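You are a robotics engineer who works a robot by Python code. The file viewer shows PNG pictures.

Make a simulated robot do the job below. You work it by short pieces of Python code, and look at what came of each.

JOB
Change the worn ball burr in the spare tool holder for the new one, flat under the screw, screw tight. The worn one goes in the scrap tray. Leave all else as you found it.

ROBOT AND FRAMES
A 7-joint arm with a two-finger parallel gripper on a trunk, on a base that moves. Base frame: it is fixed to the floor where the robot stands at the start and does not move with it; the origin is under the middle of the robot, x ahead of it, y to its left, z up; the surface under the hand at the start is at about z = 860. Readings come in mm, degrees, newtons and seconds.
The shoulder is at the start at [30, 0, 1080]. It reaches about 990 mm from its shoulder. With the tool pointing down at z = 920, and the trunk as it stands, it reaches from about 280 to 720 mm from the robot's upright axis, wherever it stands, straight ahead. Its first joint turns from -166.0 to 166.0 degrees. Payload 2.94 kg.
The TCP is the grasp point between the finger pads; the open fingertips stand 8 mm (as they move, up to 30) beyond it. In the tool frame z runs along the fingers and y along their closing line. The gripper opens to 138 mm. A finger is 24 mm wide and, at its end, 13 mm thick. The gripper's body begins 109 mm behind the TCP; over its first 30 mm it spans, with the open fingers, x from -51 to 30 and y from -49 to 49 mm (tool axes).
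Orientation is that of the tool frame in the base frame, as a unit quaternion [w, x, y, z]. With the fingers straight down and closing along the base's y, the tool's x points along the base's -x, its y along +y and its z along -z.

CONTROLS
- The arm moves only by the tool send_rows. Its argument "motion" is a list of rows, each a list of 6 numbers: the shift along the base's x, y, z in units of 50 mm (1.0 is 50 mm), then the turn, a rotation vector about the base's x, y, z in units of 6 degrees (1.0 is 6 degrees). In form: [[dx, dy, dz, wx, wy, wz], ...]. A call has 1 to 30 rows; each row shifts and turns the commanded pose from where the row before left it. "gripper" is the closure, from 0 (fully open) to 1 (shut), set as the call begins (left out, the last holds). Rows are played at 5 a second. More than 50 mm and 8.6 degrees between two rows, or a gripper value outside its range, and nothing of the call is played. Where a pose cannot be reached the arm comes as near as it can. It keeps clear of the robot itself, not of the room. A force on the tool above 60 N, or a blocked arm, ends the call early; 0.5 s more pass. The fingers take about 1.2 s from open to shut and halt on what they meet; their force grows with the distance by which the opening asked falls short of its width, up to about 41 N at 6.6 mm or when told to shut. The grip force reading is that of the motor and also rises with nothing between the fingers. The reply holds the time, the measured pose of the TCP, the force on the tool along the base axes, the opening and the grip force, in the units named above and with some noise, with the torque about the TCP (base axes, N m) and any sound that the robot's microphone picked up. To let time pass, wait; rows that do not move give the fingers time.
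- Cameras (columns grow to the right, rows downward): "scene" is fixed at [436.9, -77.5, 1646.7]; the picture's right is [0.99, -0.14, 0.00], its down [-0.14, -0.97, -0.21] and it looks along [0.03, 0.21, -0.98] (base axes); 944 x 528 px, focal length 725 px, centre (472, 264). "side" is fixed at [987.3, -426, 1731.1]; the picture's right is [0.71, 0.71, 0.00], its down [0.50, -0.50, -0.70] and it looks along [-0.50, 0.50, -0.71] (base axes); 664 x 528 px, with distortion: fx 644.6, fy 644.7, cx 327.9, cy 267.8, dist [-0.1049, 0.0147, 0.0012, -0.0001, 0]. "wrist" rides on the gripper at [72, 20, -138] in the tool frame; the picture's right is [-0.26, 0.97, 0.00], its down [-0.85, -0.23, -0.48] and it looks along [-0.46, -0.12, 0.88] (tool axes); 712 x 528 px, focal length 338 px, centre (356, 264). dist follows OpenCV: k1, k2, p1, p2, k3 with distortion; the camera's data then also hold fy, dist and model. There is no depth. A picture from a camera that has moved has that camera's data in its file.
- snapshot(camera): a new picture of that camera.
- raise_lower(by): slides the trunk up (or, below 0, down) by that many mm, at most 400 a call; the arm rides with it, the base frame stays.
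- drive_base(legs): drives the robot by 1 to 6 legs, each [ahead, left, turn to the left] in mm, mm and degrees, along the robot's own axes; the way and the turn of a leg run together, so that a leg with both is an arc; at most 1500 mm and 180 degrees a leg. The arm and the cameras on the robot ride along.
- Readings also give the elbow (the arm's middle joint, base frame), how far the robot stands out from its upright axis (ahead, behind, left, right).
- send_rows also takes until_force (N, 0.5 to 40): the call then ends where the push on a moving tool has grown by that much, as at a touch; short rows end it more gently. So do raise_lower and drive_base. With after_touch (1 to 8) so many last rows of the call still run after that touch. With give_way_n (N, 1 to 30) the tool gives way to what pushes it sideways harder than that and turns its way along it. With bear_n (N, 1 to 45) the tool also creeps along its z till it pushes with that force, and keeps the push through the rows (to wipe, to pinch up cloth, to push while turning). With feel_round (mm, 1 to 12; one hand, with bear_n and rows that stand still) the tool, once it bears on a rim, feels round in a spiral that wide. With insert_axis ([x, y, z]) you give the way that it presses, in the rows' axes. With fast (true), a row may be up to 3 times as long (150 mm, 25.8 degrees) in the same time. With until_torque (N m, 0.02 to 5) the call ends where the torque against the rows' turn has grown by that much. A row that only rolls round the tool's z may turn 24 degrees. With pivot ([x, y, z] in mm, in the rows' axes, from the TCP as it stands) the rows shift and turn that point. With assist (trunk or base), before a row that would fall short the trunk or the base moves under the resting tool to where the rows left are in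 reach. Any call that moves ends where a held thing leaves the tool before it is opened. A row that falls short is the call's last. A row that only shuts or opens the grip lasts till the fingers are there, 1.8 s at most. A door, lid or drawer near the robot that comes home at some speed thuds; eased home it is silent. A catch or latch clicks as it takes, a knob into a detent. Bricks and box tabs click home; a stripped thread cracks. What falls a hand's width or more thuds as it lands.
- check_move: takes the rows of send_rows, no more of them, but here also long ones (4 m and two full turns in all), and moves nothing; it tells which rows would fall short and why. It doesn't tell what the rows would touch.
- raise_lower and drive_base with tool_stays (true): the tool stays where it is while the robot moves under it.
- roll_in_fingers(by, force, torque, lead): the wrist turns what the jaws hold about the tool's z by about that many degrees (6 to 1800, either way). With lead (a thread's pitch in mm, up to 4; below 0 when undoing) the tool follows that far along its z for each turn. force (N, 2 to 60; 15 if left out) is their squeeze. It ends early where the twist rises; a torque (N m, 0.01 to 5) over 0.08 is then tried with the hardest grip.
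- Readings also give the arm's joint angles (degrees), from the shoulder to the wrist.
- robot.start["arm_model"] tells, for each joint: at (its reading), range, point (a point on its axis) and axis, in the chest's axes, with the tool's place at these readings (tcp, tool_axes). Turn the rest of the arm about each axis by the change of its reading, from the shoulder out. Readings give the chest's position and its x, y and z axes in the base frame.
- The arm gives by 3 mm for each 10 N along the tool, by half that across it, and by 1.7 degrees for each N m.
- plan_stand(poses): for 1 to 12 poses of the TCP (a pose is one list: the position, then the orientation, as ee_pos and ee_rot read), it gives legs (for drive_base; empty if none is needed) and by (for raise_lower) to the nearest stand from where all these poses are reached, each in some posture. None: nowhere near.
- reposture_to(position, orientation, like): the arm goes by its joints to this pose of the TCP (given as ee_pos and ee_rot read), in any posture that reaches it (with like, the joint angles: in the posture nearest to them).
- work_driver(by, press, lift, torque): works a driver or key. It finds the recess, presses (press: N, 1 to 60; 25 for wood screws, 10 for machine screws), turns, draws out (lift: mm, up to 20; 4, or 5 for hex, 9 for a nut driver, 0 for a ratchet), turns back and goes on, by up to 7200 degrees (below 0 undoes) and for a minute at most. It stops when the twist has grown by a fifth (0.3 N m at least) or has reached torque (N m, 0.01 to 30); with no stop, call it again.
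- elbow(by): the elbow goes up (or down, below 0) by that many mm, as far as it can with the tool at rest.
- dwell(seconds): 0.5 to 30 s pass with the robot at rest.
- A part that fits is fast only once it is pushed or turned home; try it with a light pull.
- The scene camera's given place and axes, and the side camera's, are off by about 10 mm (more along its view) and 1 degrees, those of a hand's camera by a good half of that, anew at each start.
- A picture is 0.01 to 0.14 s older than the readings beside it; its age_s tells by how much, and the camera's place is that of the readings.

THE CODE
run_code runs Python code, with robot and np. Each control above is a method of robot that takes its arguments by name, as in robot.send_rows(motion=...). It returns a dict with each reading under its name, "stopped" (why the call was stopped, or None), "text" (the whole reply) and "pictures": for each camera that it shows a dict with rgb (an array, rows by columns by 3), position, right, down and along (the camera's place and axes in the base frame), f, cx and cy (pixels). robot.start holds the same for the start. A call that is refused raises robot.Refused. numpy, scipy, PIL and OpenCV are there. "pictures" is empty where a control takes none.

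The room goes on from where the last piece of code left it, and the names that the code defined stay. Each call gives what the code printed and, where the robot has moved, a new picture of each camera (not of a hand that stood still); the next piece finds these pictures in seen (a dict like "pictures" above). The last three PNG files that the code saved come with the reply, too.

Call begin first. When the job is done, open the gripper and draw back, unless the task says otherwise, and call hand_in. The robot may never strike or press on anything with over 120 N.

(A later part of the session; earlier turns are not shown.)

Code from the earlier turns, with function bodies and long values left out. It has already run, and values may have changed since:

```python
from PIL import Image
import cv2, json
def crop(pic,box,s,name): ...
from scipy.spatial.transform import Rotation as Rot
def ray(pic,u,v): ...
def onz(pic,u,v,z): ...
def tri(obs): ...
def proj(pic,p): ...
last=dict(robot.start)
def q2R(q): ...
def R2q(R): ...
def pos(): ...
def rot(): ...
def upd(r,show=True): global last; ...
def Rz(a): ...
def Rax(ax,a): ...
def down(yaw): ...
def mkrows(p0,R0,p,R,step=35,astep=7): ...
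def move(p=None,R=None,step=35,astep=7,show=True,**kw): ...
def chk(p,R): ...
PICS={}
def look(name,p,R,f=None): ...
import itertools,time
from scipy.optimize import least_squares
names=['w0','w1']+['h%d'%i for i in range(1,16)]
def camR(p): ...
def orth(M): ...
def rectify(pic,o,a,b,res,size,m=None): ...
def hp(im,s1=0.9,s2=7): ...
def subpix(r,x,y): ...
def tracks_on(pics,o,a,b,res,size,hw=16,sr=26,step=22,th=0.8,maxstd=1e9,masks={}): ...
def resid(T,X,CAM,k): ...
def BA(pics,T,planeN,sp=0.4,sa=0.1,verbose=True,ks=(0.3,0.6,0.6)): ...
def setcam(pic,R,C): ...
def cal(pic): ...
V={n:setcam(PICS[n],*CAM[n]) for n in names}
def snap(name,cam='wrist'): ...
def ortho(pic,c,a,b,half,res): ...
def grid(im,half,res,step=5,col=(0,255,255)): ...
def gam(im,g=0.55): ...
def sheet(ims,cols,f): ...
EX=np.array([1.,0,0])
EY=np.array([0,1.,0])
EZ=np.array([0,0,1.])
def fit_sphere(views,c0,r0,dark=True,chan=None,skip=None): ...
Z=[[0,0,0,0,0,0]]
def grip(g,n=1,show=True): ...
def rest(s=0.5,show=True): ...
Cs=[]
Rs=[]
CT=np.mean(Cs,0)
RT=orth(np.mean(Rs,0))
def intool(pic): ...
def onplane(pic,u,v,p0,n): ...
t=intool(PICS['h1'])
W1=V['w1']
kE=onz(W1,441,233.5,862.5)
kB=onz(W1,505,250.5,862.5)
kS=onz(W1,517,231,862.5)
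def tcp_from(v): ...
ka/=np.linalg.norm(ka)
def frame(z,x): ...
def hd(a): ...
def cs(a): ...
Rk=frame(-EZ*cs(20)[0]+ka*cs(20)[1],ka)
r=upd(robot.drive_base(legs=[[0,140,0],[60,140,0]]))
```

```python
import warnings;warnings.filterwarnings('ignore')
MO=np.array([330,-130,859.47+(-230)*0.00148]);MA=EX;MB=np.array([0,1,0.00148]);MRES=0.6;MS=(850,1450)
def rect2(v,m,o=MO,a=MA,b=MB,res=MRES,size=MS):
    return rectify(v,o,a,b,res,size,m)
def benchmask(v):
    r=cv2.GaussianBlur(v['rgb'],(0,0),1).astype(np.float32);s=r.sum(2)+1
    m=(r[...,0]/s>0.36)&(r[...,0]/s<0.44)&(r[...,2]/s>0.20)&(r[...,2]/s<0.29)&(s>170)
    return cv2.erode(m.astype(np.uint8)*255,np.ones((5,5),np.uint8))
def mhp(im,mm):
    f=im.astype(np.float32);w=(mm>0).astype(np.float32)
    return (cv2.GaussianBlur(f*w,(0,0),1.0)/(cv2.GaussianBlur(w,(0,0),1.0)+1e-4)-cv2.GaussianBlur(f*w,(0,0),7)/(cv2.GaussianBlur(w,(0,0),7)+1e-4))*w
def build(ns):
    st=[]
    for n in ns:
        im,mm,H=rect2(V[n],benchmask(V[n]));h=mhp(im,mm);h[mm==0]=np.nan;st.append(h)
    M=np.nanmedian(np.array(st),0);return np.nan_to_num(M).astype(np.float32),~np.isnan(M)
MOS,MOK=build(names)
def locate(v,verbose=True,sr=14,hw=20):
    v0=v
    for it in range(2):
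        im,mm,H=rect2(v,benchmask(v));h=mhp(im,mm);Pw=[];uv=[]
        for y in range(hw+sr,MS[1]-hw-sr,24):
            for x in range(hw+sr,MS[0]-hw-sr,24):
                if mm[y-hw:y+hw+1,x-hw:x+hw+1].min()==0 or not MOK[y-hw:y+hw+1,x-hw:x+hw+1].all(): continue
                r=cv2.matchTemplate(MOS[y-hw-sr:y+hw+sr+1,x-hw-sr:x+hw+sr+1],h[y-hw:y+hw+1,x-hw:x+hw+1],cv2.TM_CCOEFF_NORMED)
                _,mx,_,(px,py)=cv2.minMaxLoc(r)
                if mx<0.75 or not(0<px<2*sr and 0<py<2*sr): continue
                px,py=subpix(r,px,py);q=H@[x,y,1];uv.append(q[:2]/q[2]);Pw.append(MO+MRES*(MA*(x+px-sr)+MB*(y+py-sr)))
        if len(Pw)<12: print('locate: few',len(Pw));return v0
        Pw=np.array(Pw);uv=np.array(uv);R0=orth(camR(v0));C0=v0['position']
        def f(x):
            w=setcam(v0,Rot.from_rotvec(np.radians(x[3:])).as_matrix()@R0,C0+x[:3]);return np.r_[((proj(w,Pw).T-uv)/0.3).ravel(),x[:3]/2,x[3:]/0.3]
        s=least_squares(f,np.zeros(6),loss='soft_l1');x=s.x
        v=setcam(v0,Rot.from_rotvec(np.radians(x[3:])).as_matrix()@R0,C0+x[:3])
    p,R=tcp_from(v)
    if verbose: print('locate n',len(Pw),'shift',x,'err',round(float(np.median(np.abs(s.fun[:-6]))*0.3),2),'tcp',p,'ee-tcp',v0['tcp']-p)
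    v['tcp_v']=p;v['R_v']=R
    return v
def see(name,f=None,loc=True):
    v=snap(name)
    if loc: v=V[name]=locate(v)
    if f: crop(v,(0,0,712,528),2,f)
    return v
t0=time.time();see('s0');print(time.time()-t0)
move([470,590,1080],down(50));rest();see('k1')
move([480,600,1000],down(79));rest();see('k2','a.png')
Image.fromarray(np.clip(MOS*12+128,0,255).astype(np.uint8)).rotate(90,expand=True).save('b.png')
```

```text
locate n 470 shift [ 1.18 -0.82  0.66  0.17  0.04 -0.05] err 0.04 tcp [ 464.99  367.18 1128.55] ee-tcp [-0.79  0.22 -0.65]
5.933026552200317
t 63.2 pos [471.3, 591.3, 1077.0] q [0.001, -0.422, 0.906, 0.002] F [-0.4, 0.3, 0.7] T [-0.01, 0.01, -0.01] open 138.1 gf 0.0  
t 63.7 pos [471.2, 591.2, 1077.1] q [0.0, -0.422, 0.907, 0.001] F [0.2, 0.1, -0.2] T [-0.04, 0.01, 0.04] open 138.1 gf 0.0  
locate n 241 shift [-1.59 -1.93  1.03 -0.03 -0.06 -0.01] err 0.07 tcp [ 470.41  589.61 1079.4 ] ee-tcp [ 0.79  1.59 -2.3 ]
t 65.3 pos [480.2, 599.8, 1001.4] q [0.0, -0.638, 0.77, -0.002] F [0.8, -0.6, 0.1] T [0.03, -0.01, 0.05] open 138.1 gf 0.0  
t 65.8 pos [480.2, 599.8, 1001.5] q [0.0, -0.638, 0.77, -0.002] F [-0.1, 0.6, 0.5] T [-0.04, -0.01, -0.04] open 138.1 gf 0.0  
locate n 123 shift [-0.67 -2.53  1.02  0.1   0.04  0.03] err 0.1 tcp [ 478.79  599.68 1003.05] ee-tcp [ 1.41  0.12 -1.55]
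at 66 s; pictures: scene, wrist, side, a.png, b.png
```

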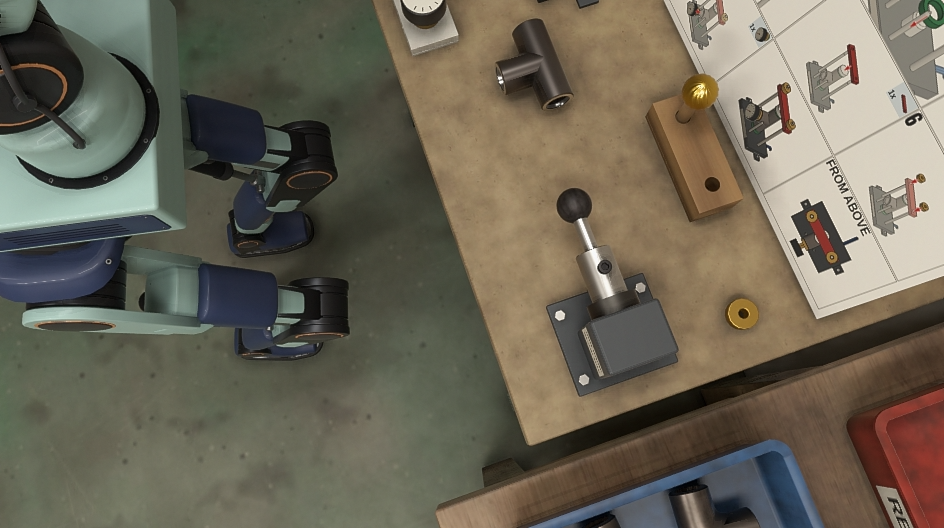

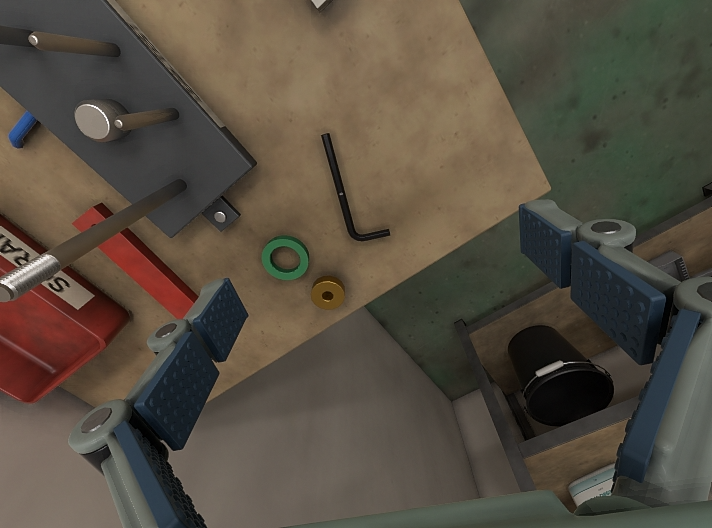

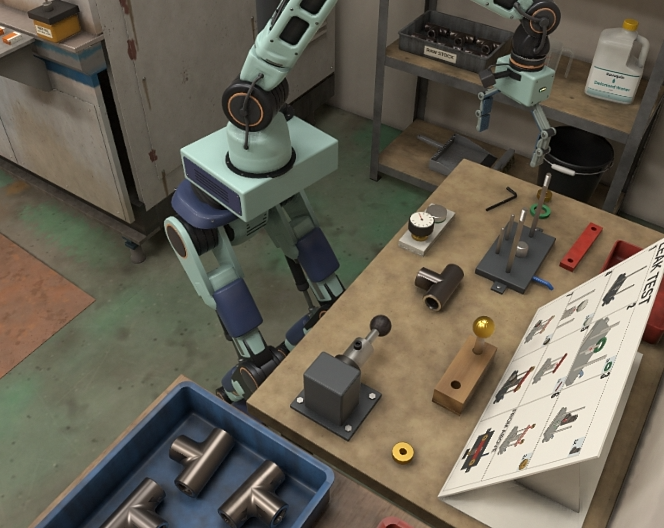

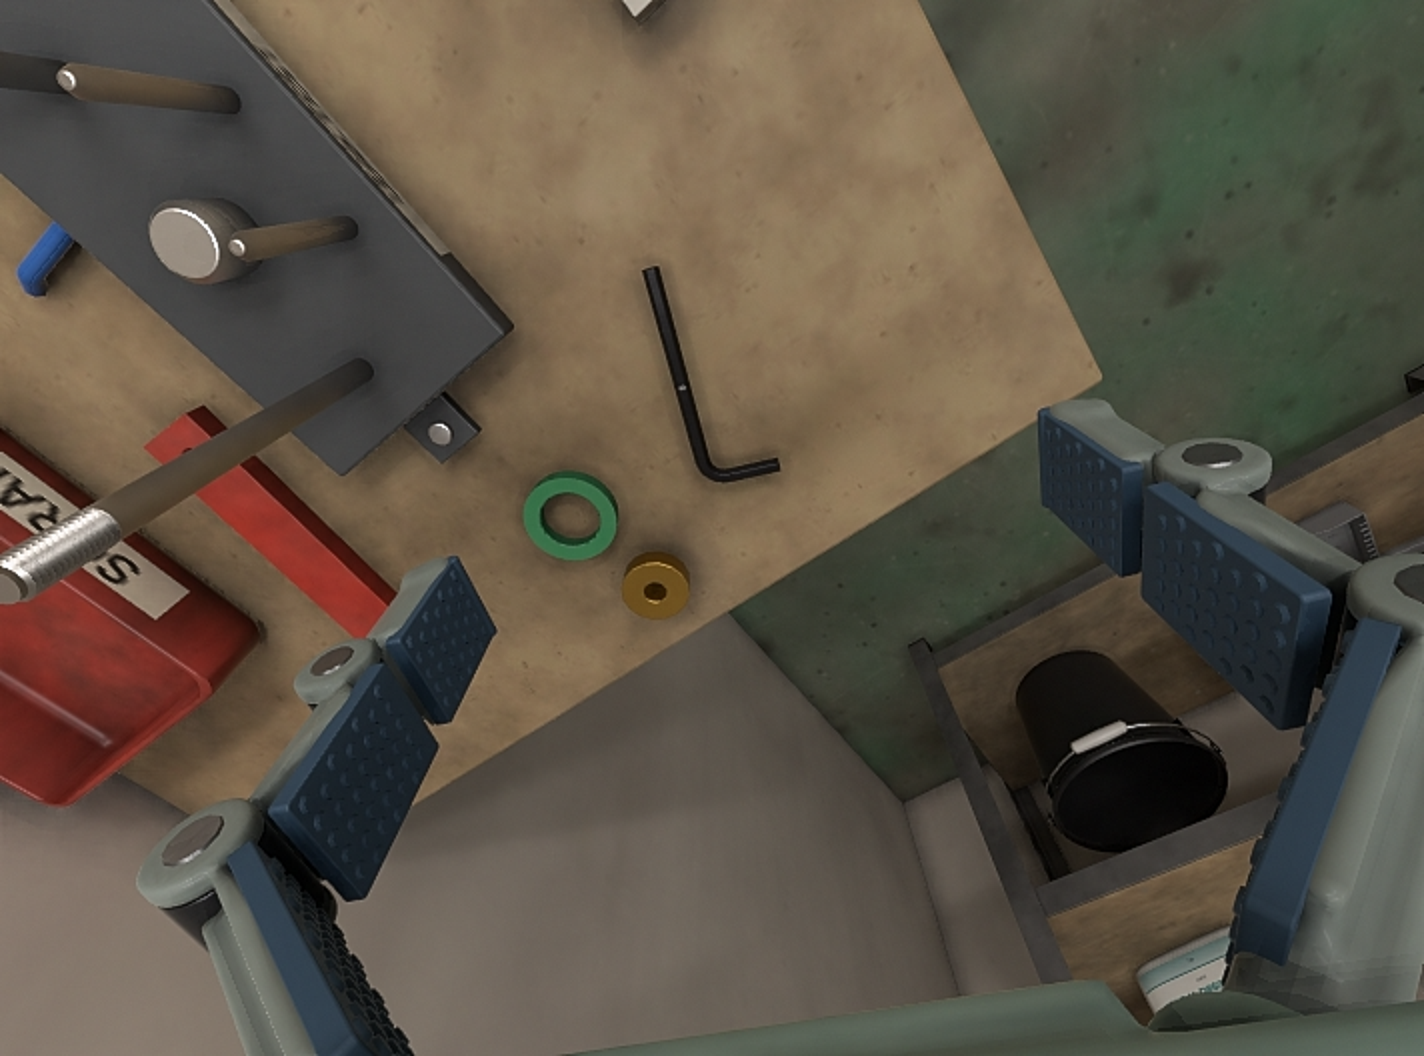

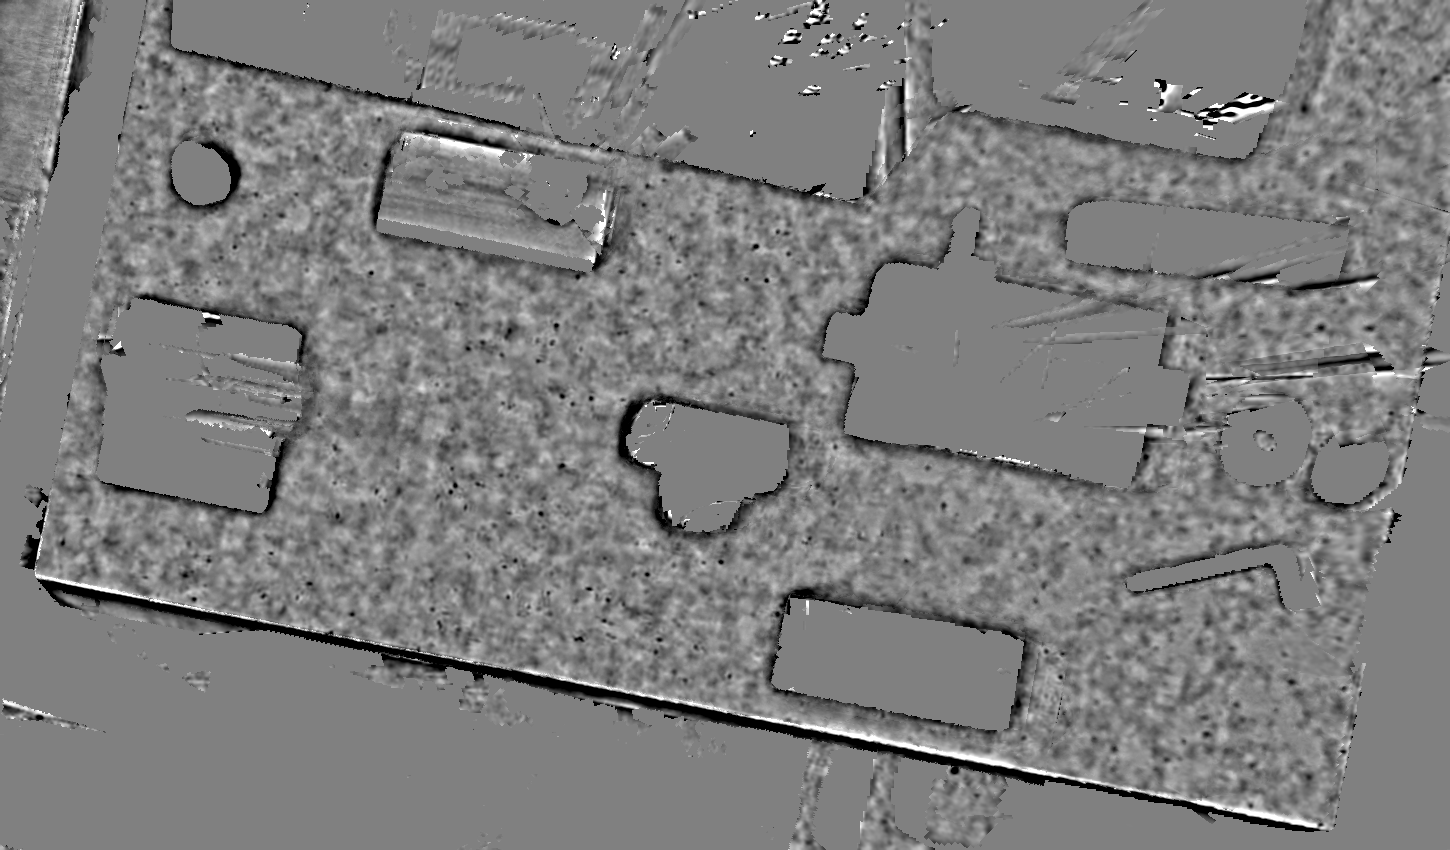

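```python
kb=np.cross(EZ,ka)*-1;print(kb)
kc=np.array([kB[0],kB[1],863.2])
ims=[grid(ortho(V[n],kc+40*ka+10*kb,-ka,kb,(65,35),0.12),(65,35),0.12,10) for n in ['k1','k2']]
sheet(ims,1,'a.png')
gp=kc+24*ka;gp[2]=859.5
pk=gp-27.5*Rk[:,2]+EZ*12*cs(20)[1]
print(pk);chk(pk,Rk)
```

```text
[-0.98  0.19 -0.  ]
[504.48 623.76 889.45]
every row is in reach
at 66 s; pictures: scene, wrist, side, a.png
```

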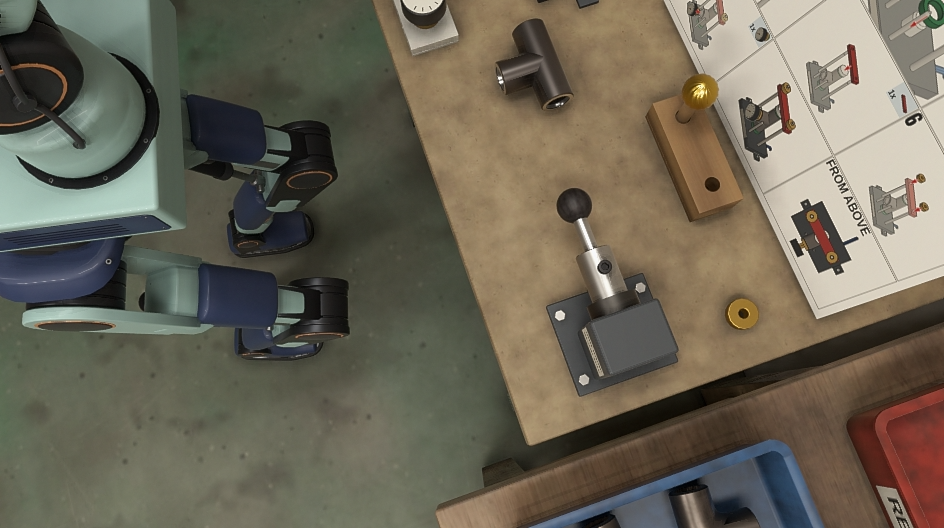

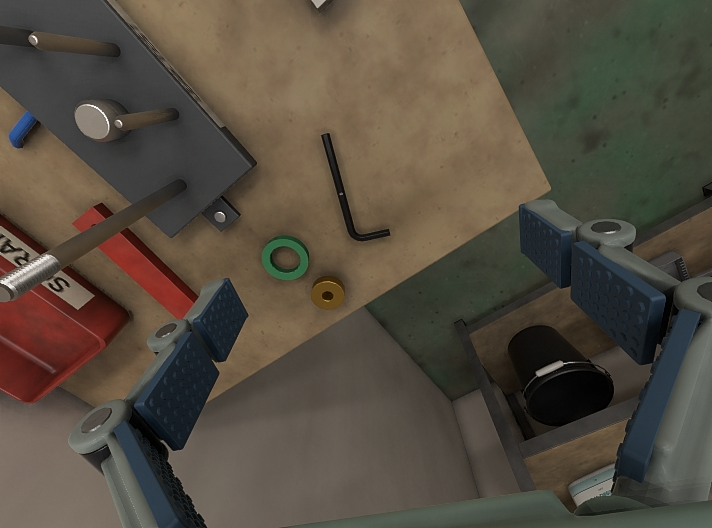

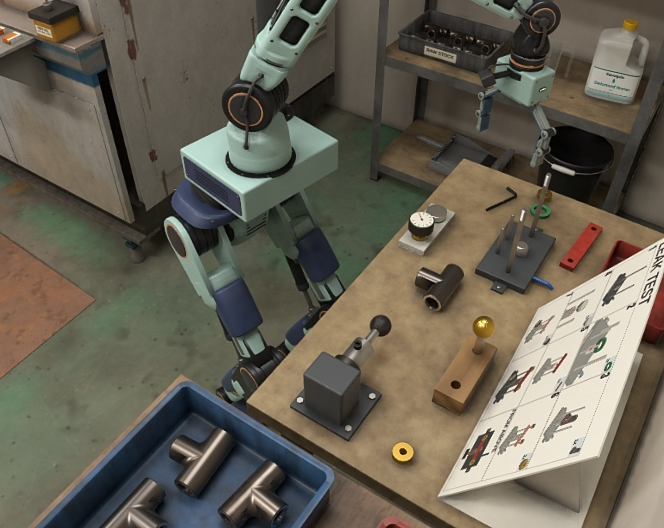

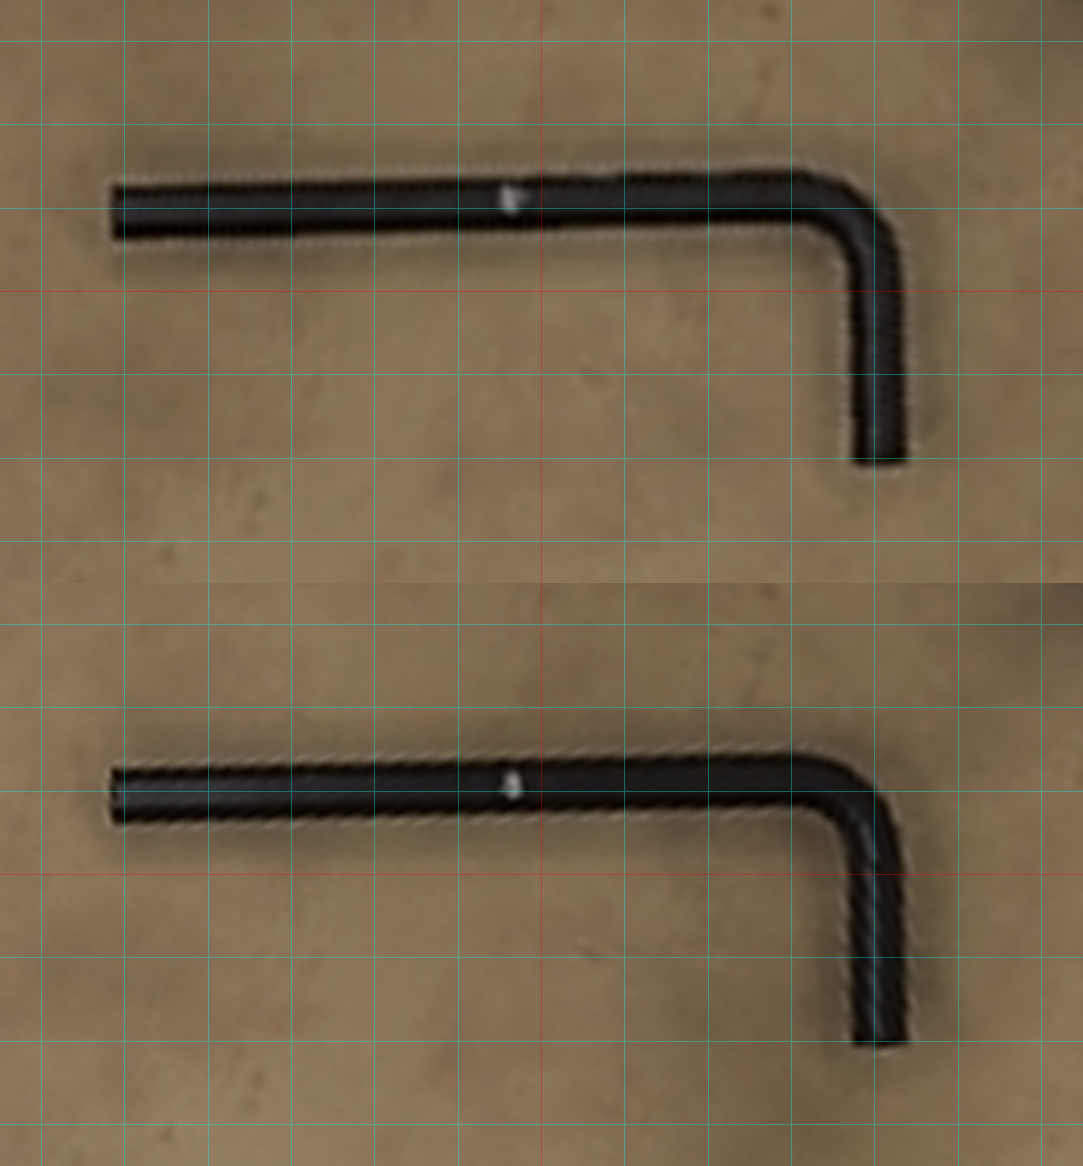

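```python
K0c=kc-1.6*kb;K0t=kc+91.5*ka+0.6*kb
ka=(K0t-K0c)/np.linalg.norm(K0t-K0c);kb=-np.cross(EZ,ka);print(K0c,K0t,np.degrees(np.arctan2(ka[1],ka[0])))
Rk=frame(-EZ*cs(20)[0]+ka*cs(20)[1],ka)
gp=K0c+26*ka;gp[2]=859.5
pk=gp-28.5*Rk[:,2]+EZ*12*cs(20)[1]
grip(0.86,2)
move(pk+[0,0,70],Rk)
move(pk+[0,0,14],Rk,step=15);rest()
v=see('k3');print(last['joint angles'])
crop(v,(230,100,500,320),4,'a.png')
print('key corner in tool',v['R_v'].T@(K0c-v['tcp_v']),'tip',v['R_v'].T@(K0t-v['tcp_v']))
```

```text
[508.83 637.78 863.2 ] [489.2  548.38 863.2 ] -102.38716389115666
t 67.3 pos [480.2, 599.7, 1001.6] q [0.0, -0.638, 0.77, -0.002] F [-0.6, 0.2, 0.7] T [0.01, -0.02, -0.01] open 19.3 gf 0.0  
t 68.4 pos [504.2, 619.8, 962.4] q [-0.136, -0.616, 0.769, -0.108] F [-0.2, 0.1, 0.1] T [0.01, -0.01, -0.03] open 19.3 gf 0.1  
t 69.6 pos [503.8, 623.0, 903.9] q [-0.135, -0.616, 0.768, -0.109] F [-0.1, -0.6, -0.8] T [0.03, 0.0, -0.01] open 19.3 gf 0.1  
t 70.1 pos [503.9, 623.2, 904.1] q [-0.134, -0.616, 0.768, -0.109] F [1.9, -0.3, -0.6] T [0.0, -0.01, 0.04] open 19.3 gf 0.1  
locate n 120 shift [-0.72 -2.16  0.76  0.1  -0.02  0.  ] err 0.15 tcp [504.1  622.26 904.68] ee-tcp [-0.2   0.94 -0.58]
[-39.4, 48.9, 11.7, 69.5, -18.8, 80.5, -23.4]
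key corner in tool [-29.22  -1.16  33.59] tip [56.94 -1.41 64.47]
at 70 s; pictures: scene, wrist, side, a.png
```

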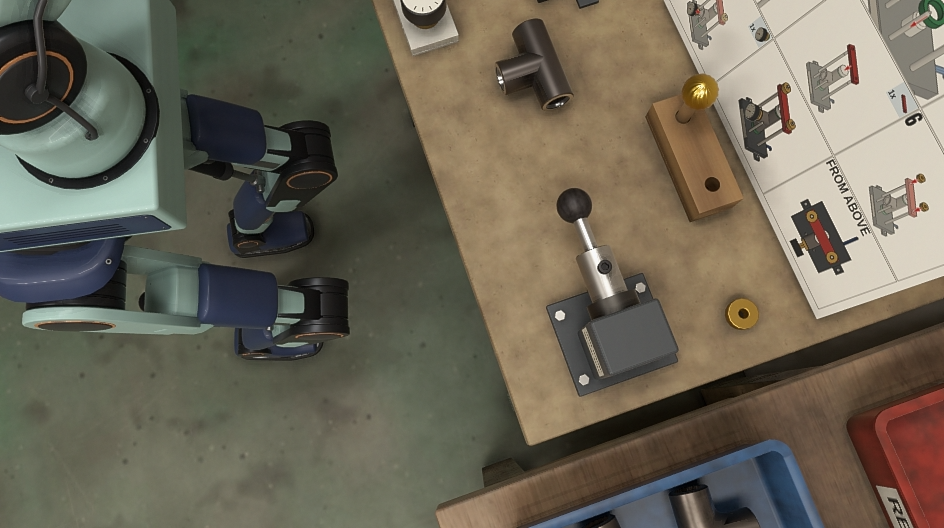

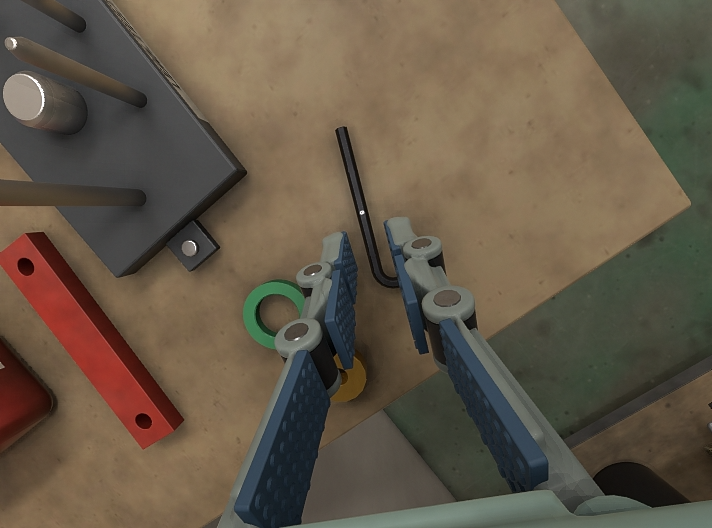

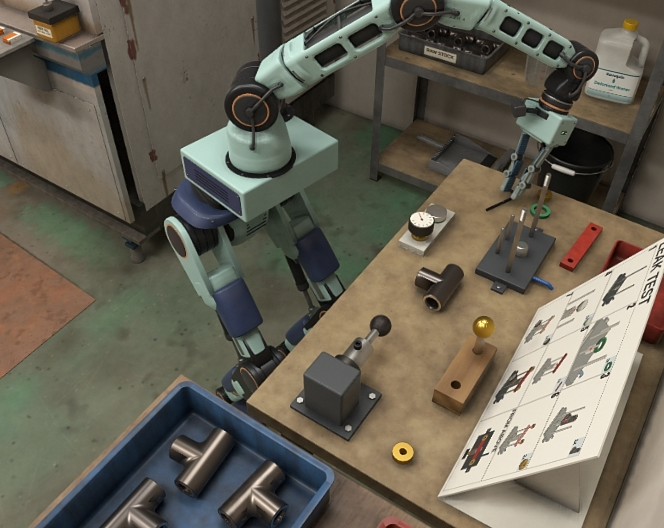

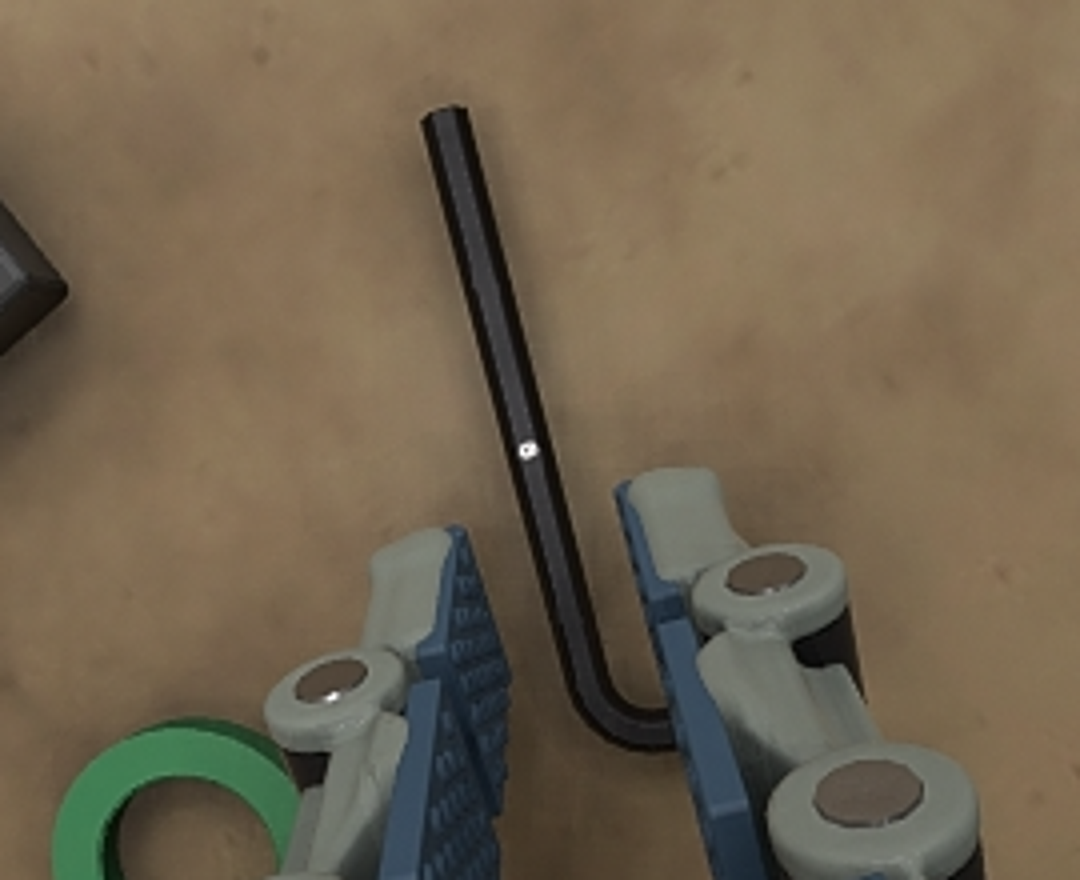

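```python
def rel(d=(0,0,0),R=None,**kw):
    return move(pos()+np.array(d,float),rot() if R is None else R@rot(),**kw)
rel(-1.2*Rk[:,1]+[0,0,-8],step=5)
r=rel([0,0,-12],step=1,until_force=3)
rest()
grip(0.91,2)
grip(1.0,4)
v=see('k4');crop(v,(230,80,500,320),4,'a.png')
```

```text
t 70.7 pos [505.3, 624.0, 896.1] q [-0.135, -0.616, 0.768, -0.109] F [-0.3, 0.8, -0.3] T [-0.02, -0.02, 0.01] open 19.3 gf 0.1  
t 72.6 pos [507.2, 623.4, 891.4] q [-0.134, -0.616, 0.768, -0.109] F [-0.2, -0.2, -0.2] T [0.01, -0.01, 0.01] open 19.3 gf 0.2 STOP stopped in row 7: the force on the tool changed by as much as was asked; the commanded pose now lies on the row's line, as far along as the tool got
t 73.1 pos [507.3, 623.4, 891.4] q [-0.134, -0.616, 0.768, -0.109] F [0.0, -0.1, 0.0] T [0.0, 0.02, 0.04] open 19.3 gf 0.2  
t 73.8 pos [507.3, 623.4, 891.4] q [-0.134, -0.616, 0.768, -0.109] F [-0.3, -1.1, -0.3] T [0.02, 0.05, -0.01] open 12.8 gf 0.0  
t 75.2 pos [507.5, 623.6, 894.3] q [-0.133, -0.616, 0.769, -0.108] F [-0.9, -0.1, 6.3] T [0.04, 0.05, -0.01] open 0.0 gf 34.9  
locate n 114 shift [ 0.34 -1.45  1.38  0.09 -0.06  0.06] err 0.17 tcp [506.94 622.61 895.25] ee-tcp [ 0.56  0.99 -0.95]
at 75 s; pictures: scene, wrist, side, a.png
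```

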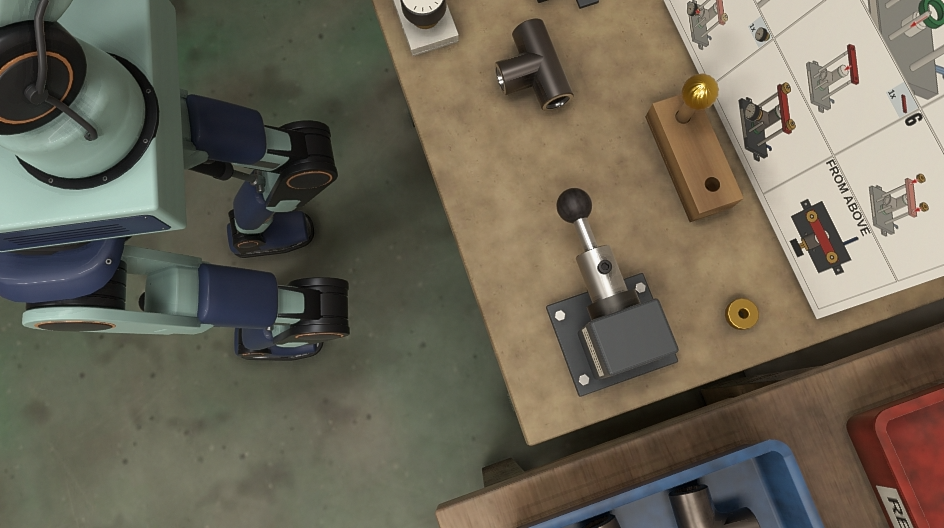

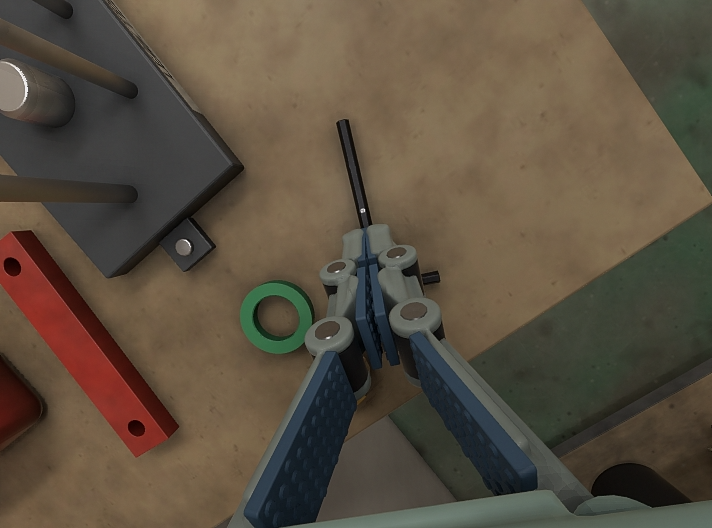

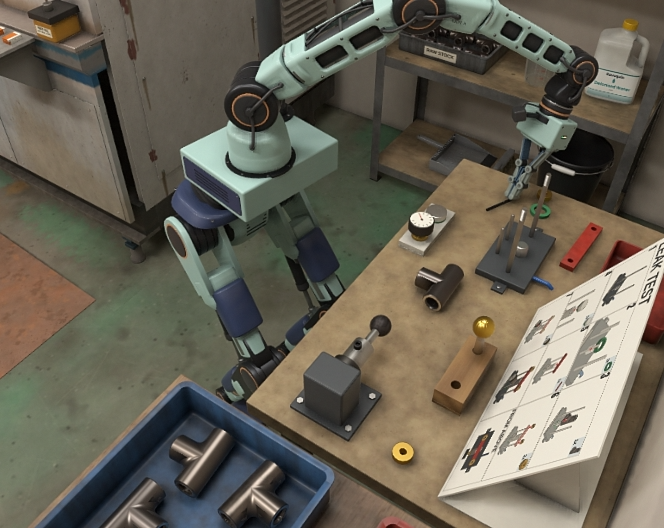

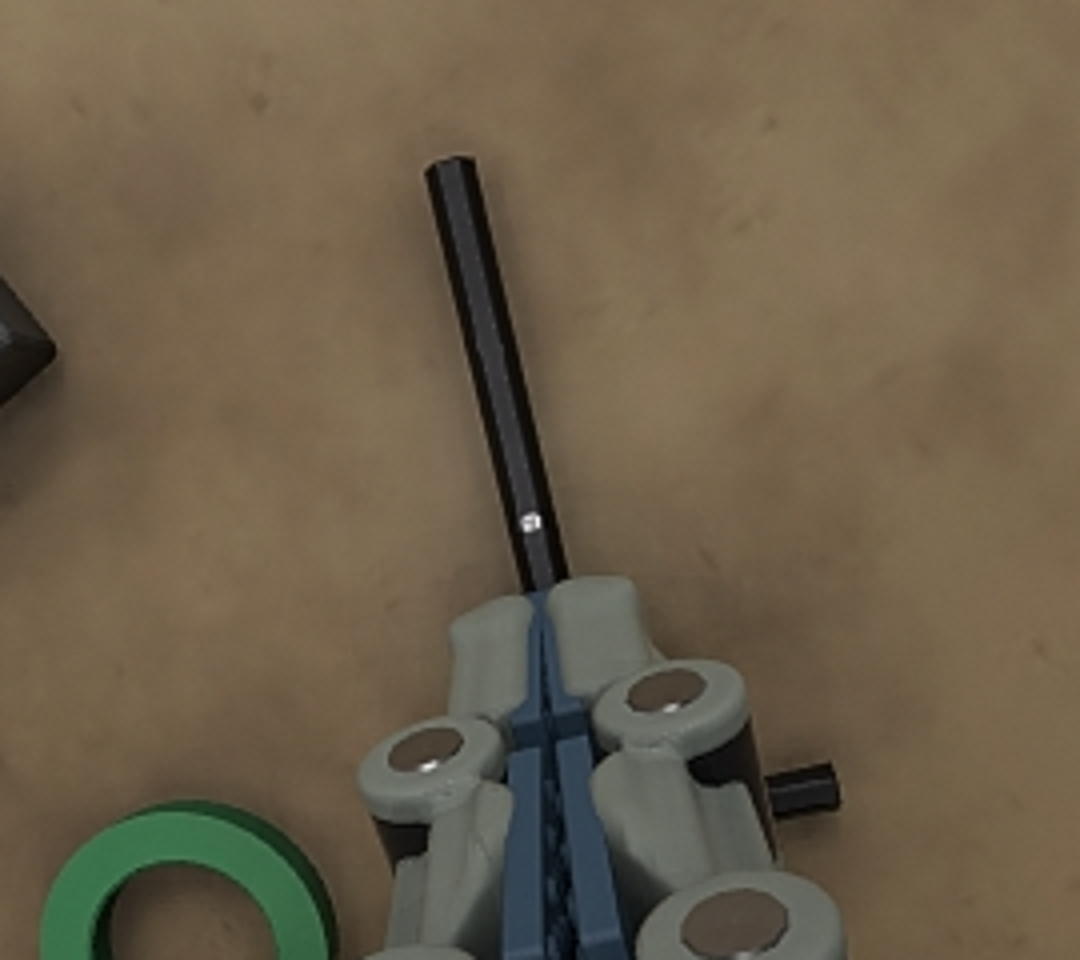

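```python
def meanF(n=4,show=False):
    r=upd(robot.send_rows(motion=Z*n),show);return np.array(r['wrist_force']),np.array(r['ft_torque'])
rel([0,0,6],step=6)
grip(0.89,2)
rel([0,0,-5],step=3)
for i in range(9):
    rel([0,0,-1],show=False);F,Tq=meanF();print(pos(),F,Tq)
    if F[2]>4: break
v=see('k5');crop(v,(230,80,500,320),4,'a.png')
print('key corner in tool',v['R_v'].T@(K0c-v['tcp_v']),'tip',v['R_v'].T@(K0t-v['tcp_v']))
```

```text
t 76.2 pos [507.2, 623.7, 897.9] q [-0.134, -0.616, 0.769, -0.109] F [-0.2, -0.4, -0.2] T [0.03, -0.03, -0.02] open 0.0 gf 32.4 STOP stopped in row 1: the held thing left the tool; the commanded pose is now the measured one
t 77.0 pos [507.2, 623.7, 898.0] q [-0.134, -0.616, 0.769, -0.109] F [-0.8, -0.2, -0.7] T [0.05, -0.01, -0.04] open 15.6 gf 0.2  
t 77.8 pos [506.4, 622.3, 892.9] q [-0.134, -0.616, 0.769, -0.109] F [-0.1, -0.2, 0.3] T [0.02, 0.03, 0.02] open 14.8 gf 0.0  
[507.1 622.7 892. ] [-0.9  0.5 -0.6] [0.01 0.02 0.01]
[507.9 623.5 890. ] [-0.7  0.3  0.6] [ 0.04  0.03 -0.02]
[508.3 623.5 889.9] [-1.1  0.1  2.9] [0.03 0.   0.  ]
[508.2 623.4 889.9] [0.  0.4 4.5] [0.05 0.04 0.  ]
locate n 107 shift [ 0.38 -1.5   1.5   0.14 -0.06  0.04] err 0.17 tcp [507.08 621.61 891.8 ] ee-tcp [ 1.12  1.79 -1.9 ]
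key corner in tool [-24.78   1.85  21.56] tip [61.5   1.61 52.11]
at 83 s; pictures: scene, wrist, side, a.png
```

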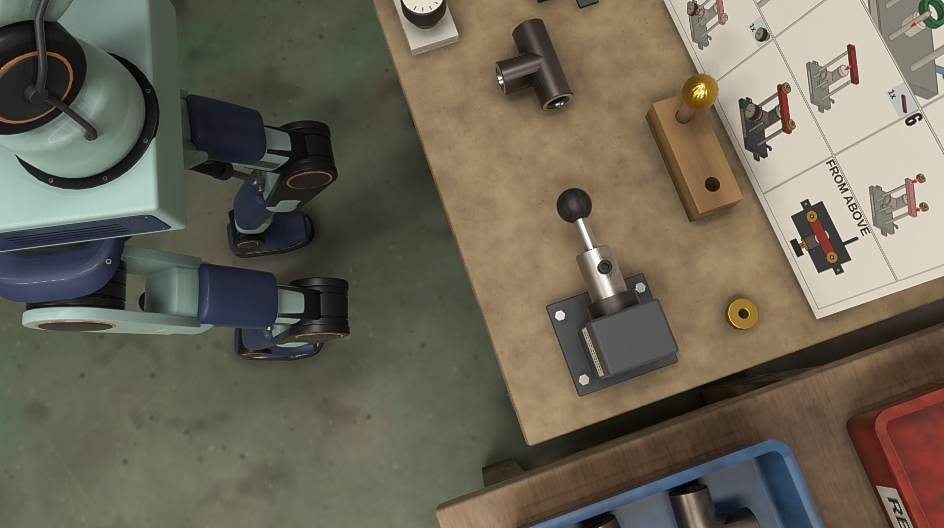

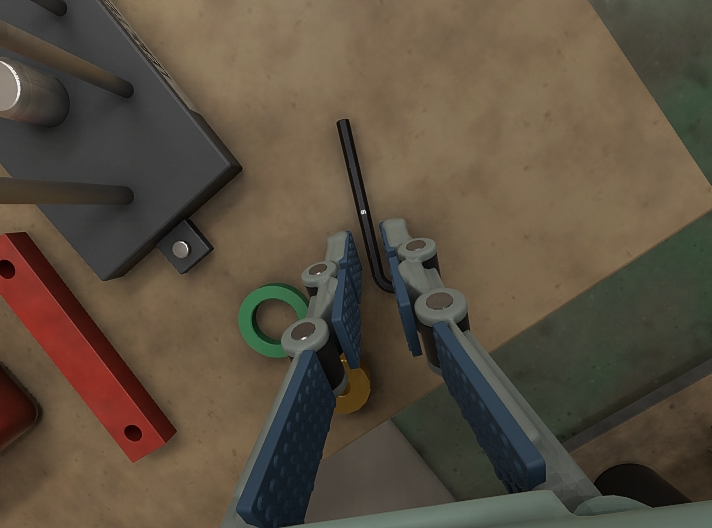

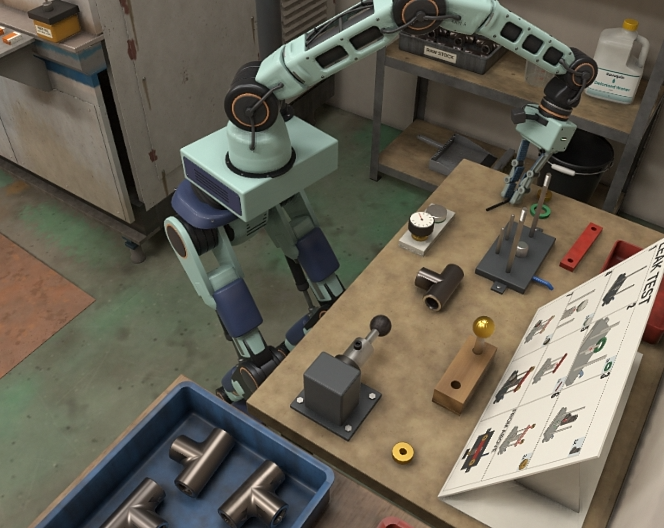

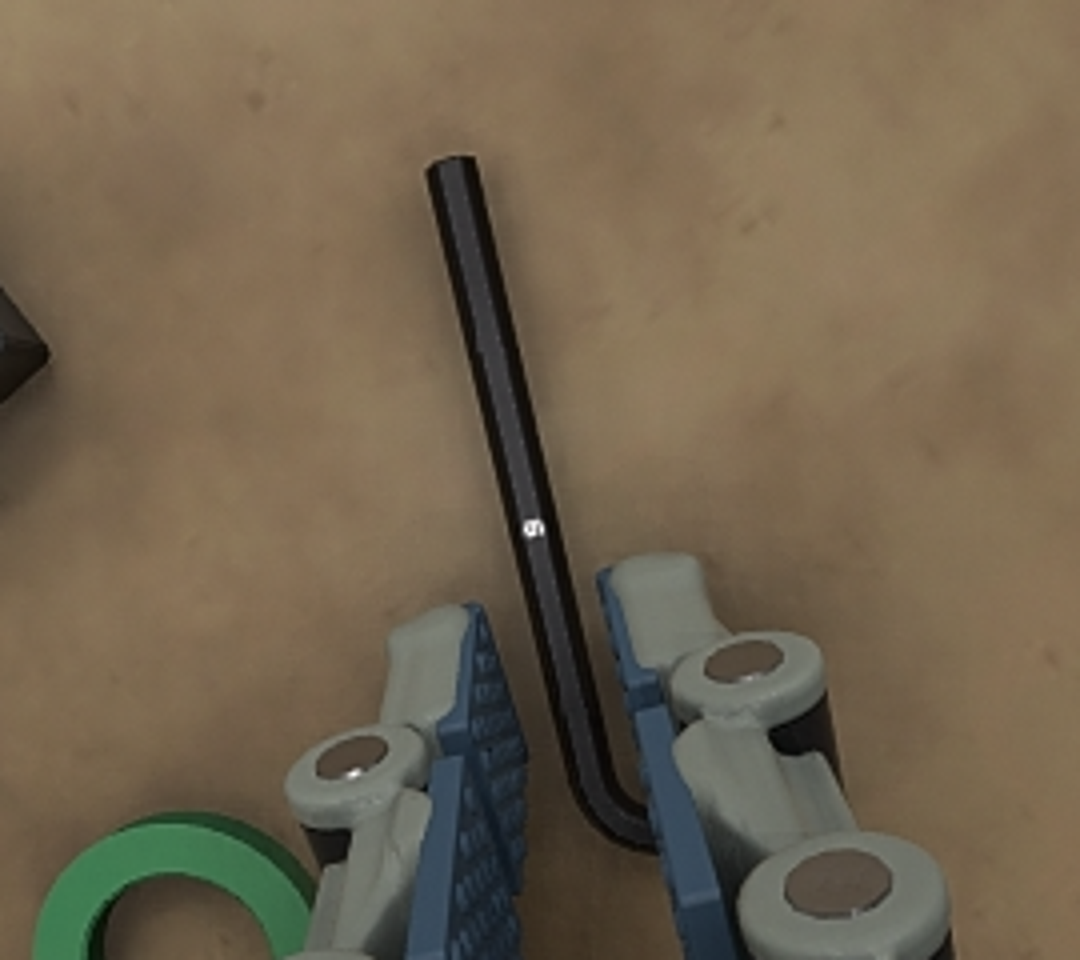

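```python
rel(1.0*Rk[:,1]+[0,0,-0.3])
grip(0.96,3)
grip(1.0,4)
print(meanF())
v=see('k6');crop(v,(230,80,500,320),4,'a.png')
```

```text
t 83.6 pos [508.1, 623.4, 889.8] q [-0.132, -0.616, 0.769, -0.107] F [1.5, 1.3, 6.6] T [0.08, -0.03, 0.01] open 14.8 gf 0.1  
t 84.8 pos [505.3, 622.7, 889.9] q [-0.132, -0.616, 0.769, -0.109] F [-0.6, -0.3, 4.9] T [0.01, 0.03, 0.02] open 7.7 gf 32.3  
t 85.8 pos [505.3, 622.7, 889.9] q [-0.132, -0.616, 0.769, -0.11] F [-1.2, 0.3, 4.1] T [0.02, 0.04, -0.01] open 7.7 gf 31.4  
(array([-1.4, -0.5,  4.5]), array([ 0.  ,  0.05, -0.01]))
locate n 104 shift [-1.04 -1.68  1.61  0.16 -0.07  0.03] err 0.16 tcp [505.61 621.72 890.91] ee-tcp [-0.31  0.98 -1.01]
at 87 s; pictures: scene, wrist, side, a.png
```

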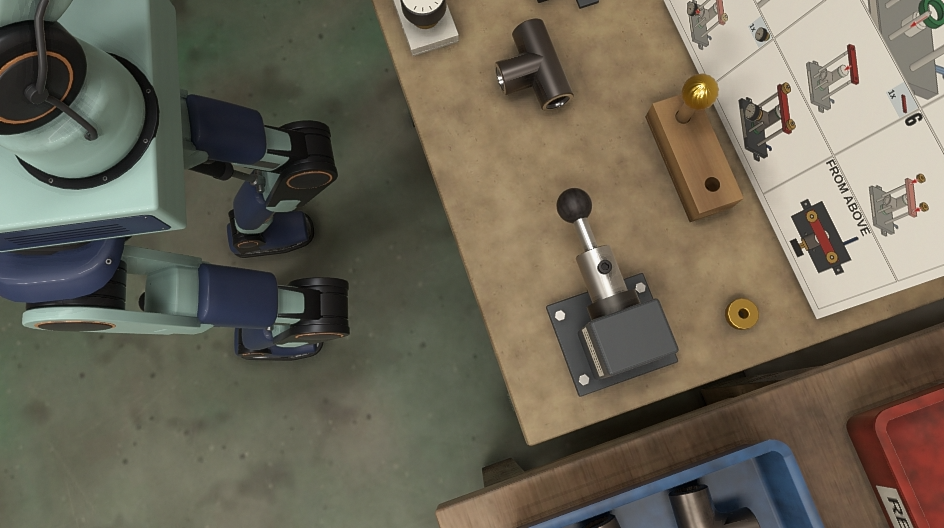

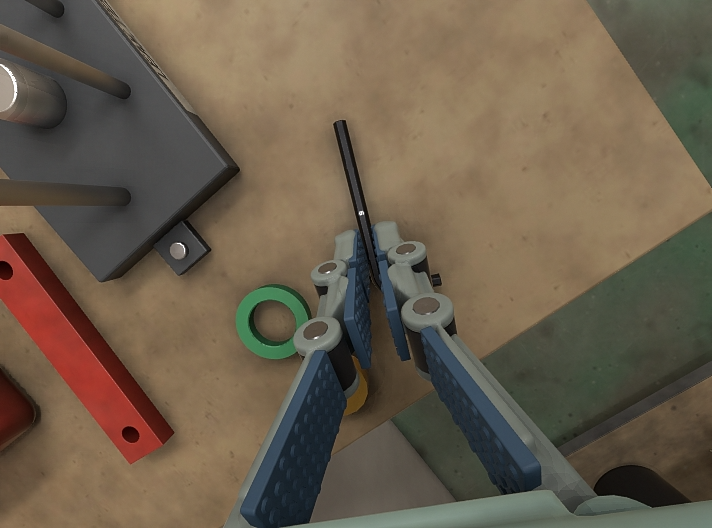

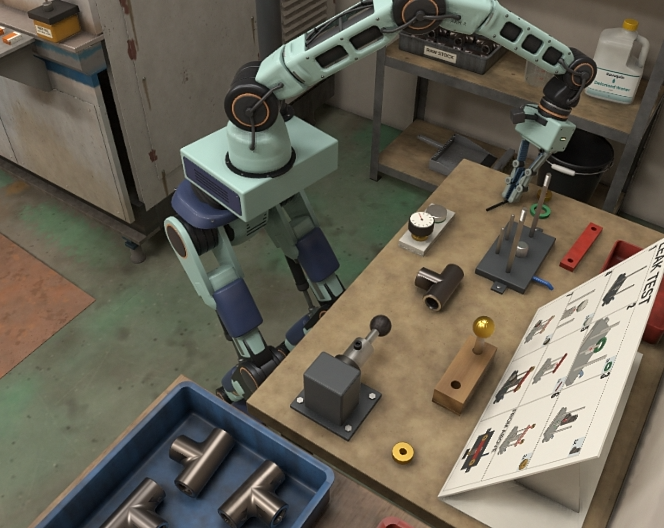

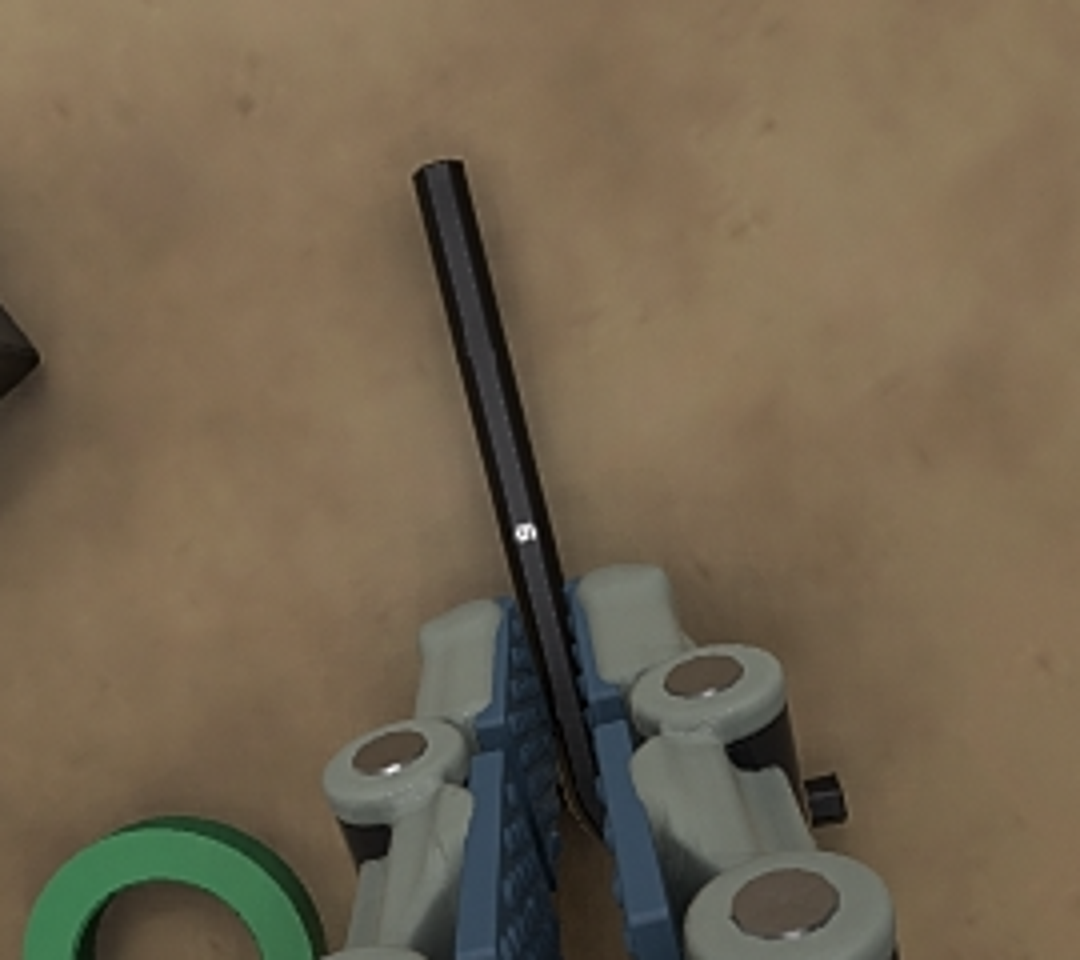

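```python
KG=dict(p=pos().copy(),R=rot().copy(),v=v)
kc_t=v['R_v'].T@(K0c-v['tcp_v']);kt_t=v['R_v'].T@(K0t-v['tcp_v']);print(kc_t,kt_t)
rel([0,0,12],step=2)
print(meanF())
v=see('k7');
rel([0,0,30],step=6)
v2=see('k8')
sheet([cv2.resize(V[n]['rgb'][90:330,270:480],None,fx=2.4,fy=2.4,interpolation=cv2.INTER_CUBIC) for n in ['k6','k7','k8']],3,'a.png')
```

```text
[-24.74   0.47  20.58] [61.46  0.2  51.36]
t 88.2 pos [506.2, 621.2, 900.8] q [-0.132, -0.616, 0.769, -0.11] F [0.4, 0.2, -0.5] T [-0.01, -0.01, 0.02] open 7.7 gf 31.6  
(array([0. , 0.2, 0.3]), array([0., 0., 0.]))
locate n 117 shift [ 0.02 -0.59  1.07  0.12 -0.05 -0.  ] err 0.16 tcp [505.77 621.49 901.24] ee-tcp [ 0.33 -0.19 -0.74]
t 90.5 pos [505.2, 623.4, 929.8] q [-0.132, -0.616, 0.769, -0.11] F [0.0, 0.0, -1.5] T [-0.02, 0.04, 0.03] open 7.7 gf 31.4  
locate n 142 shift [-0.85 -1.71  1.33  0.09 -0.07 -0.  ] err 0.14 tcp [504.51 621.6  930.31] ee-tcp [ 0.69  1.8  -0.51]
at 91 s; pictures: scene, wrist, side, a.png
```

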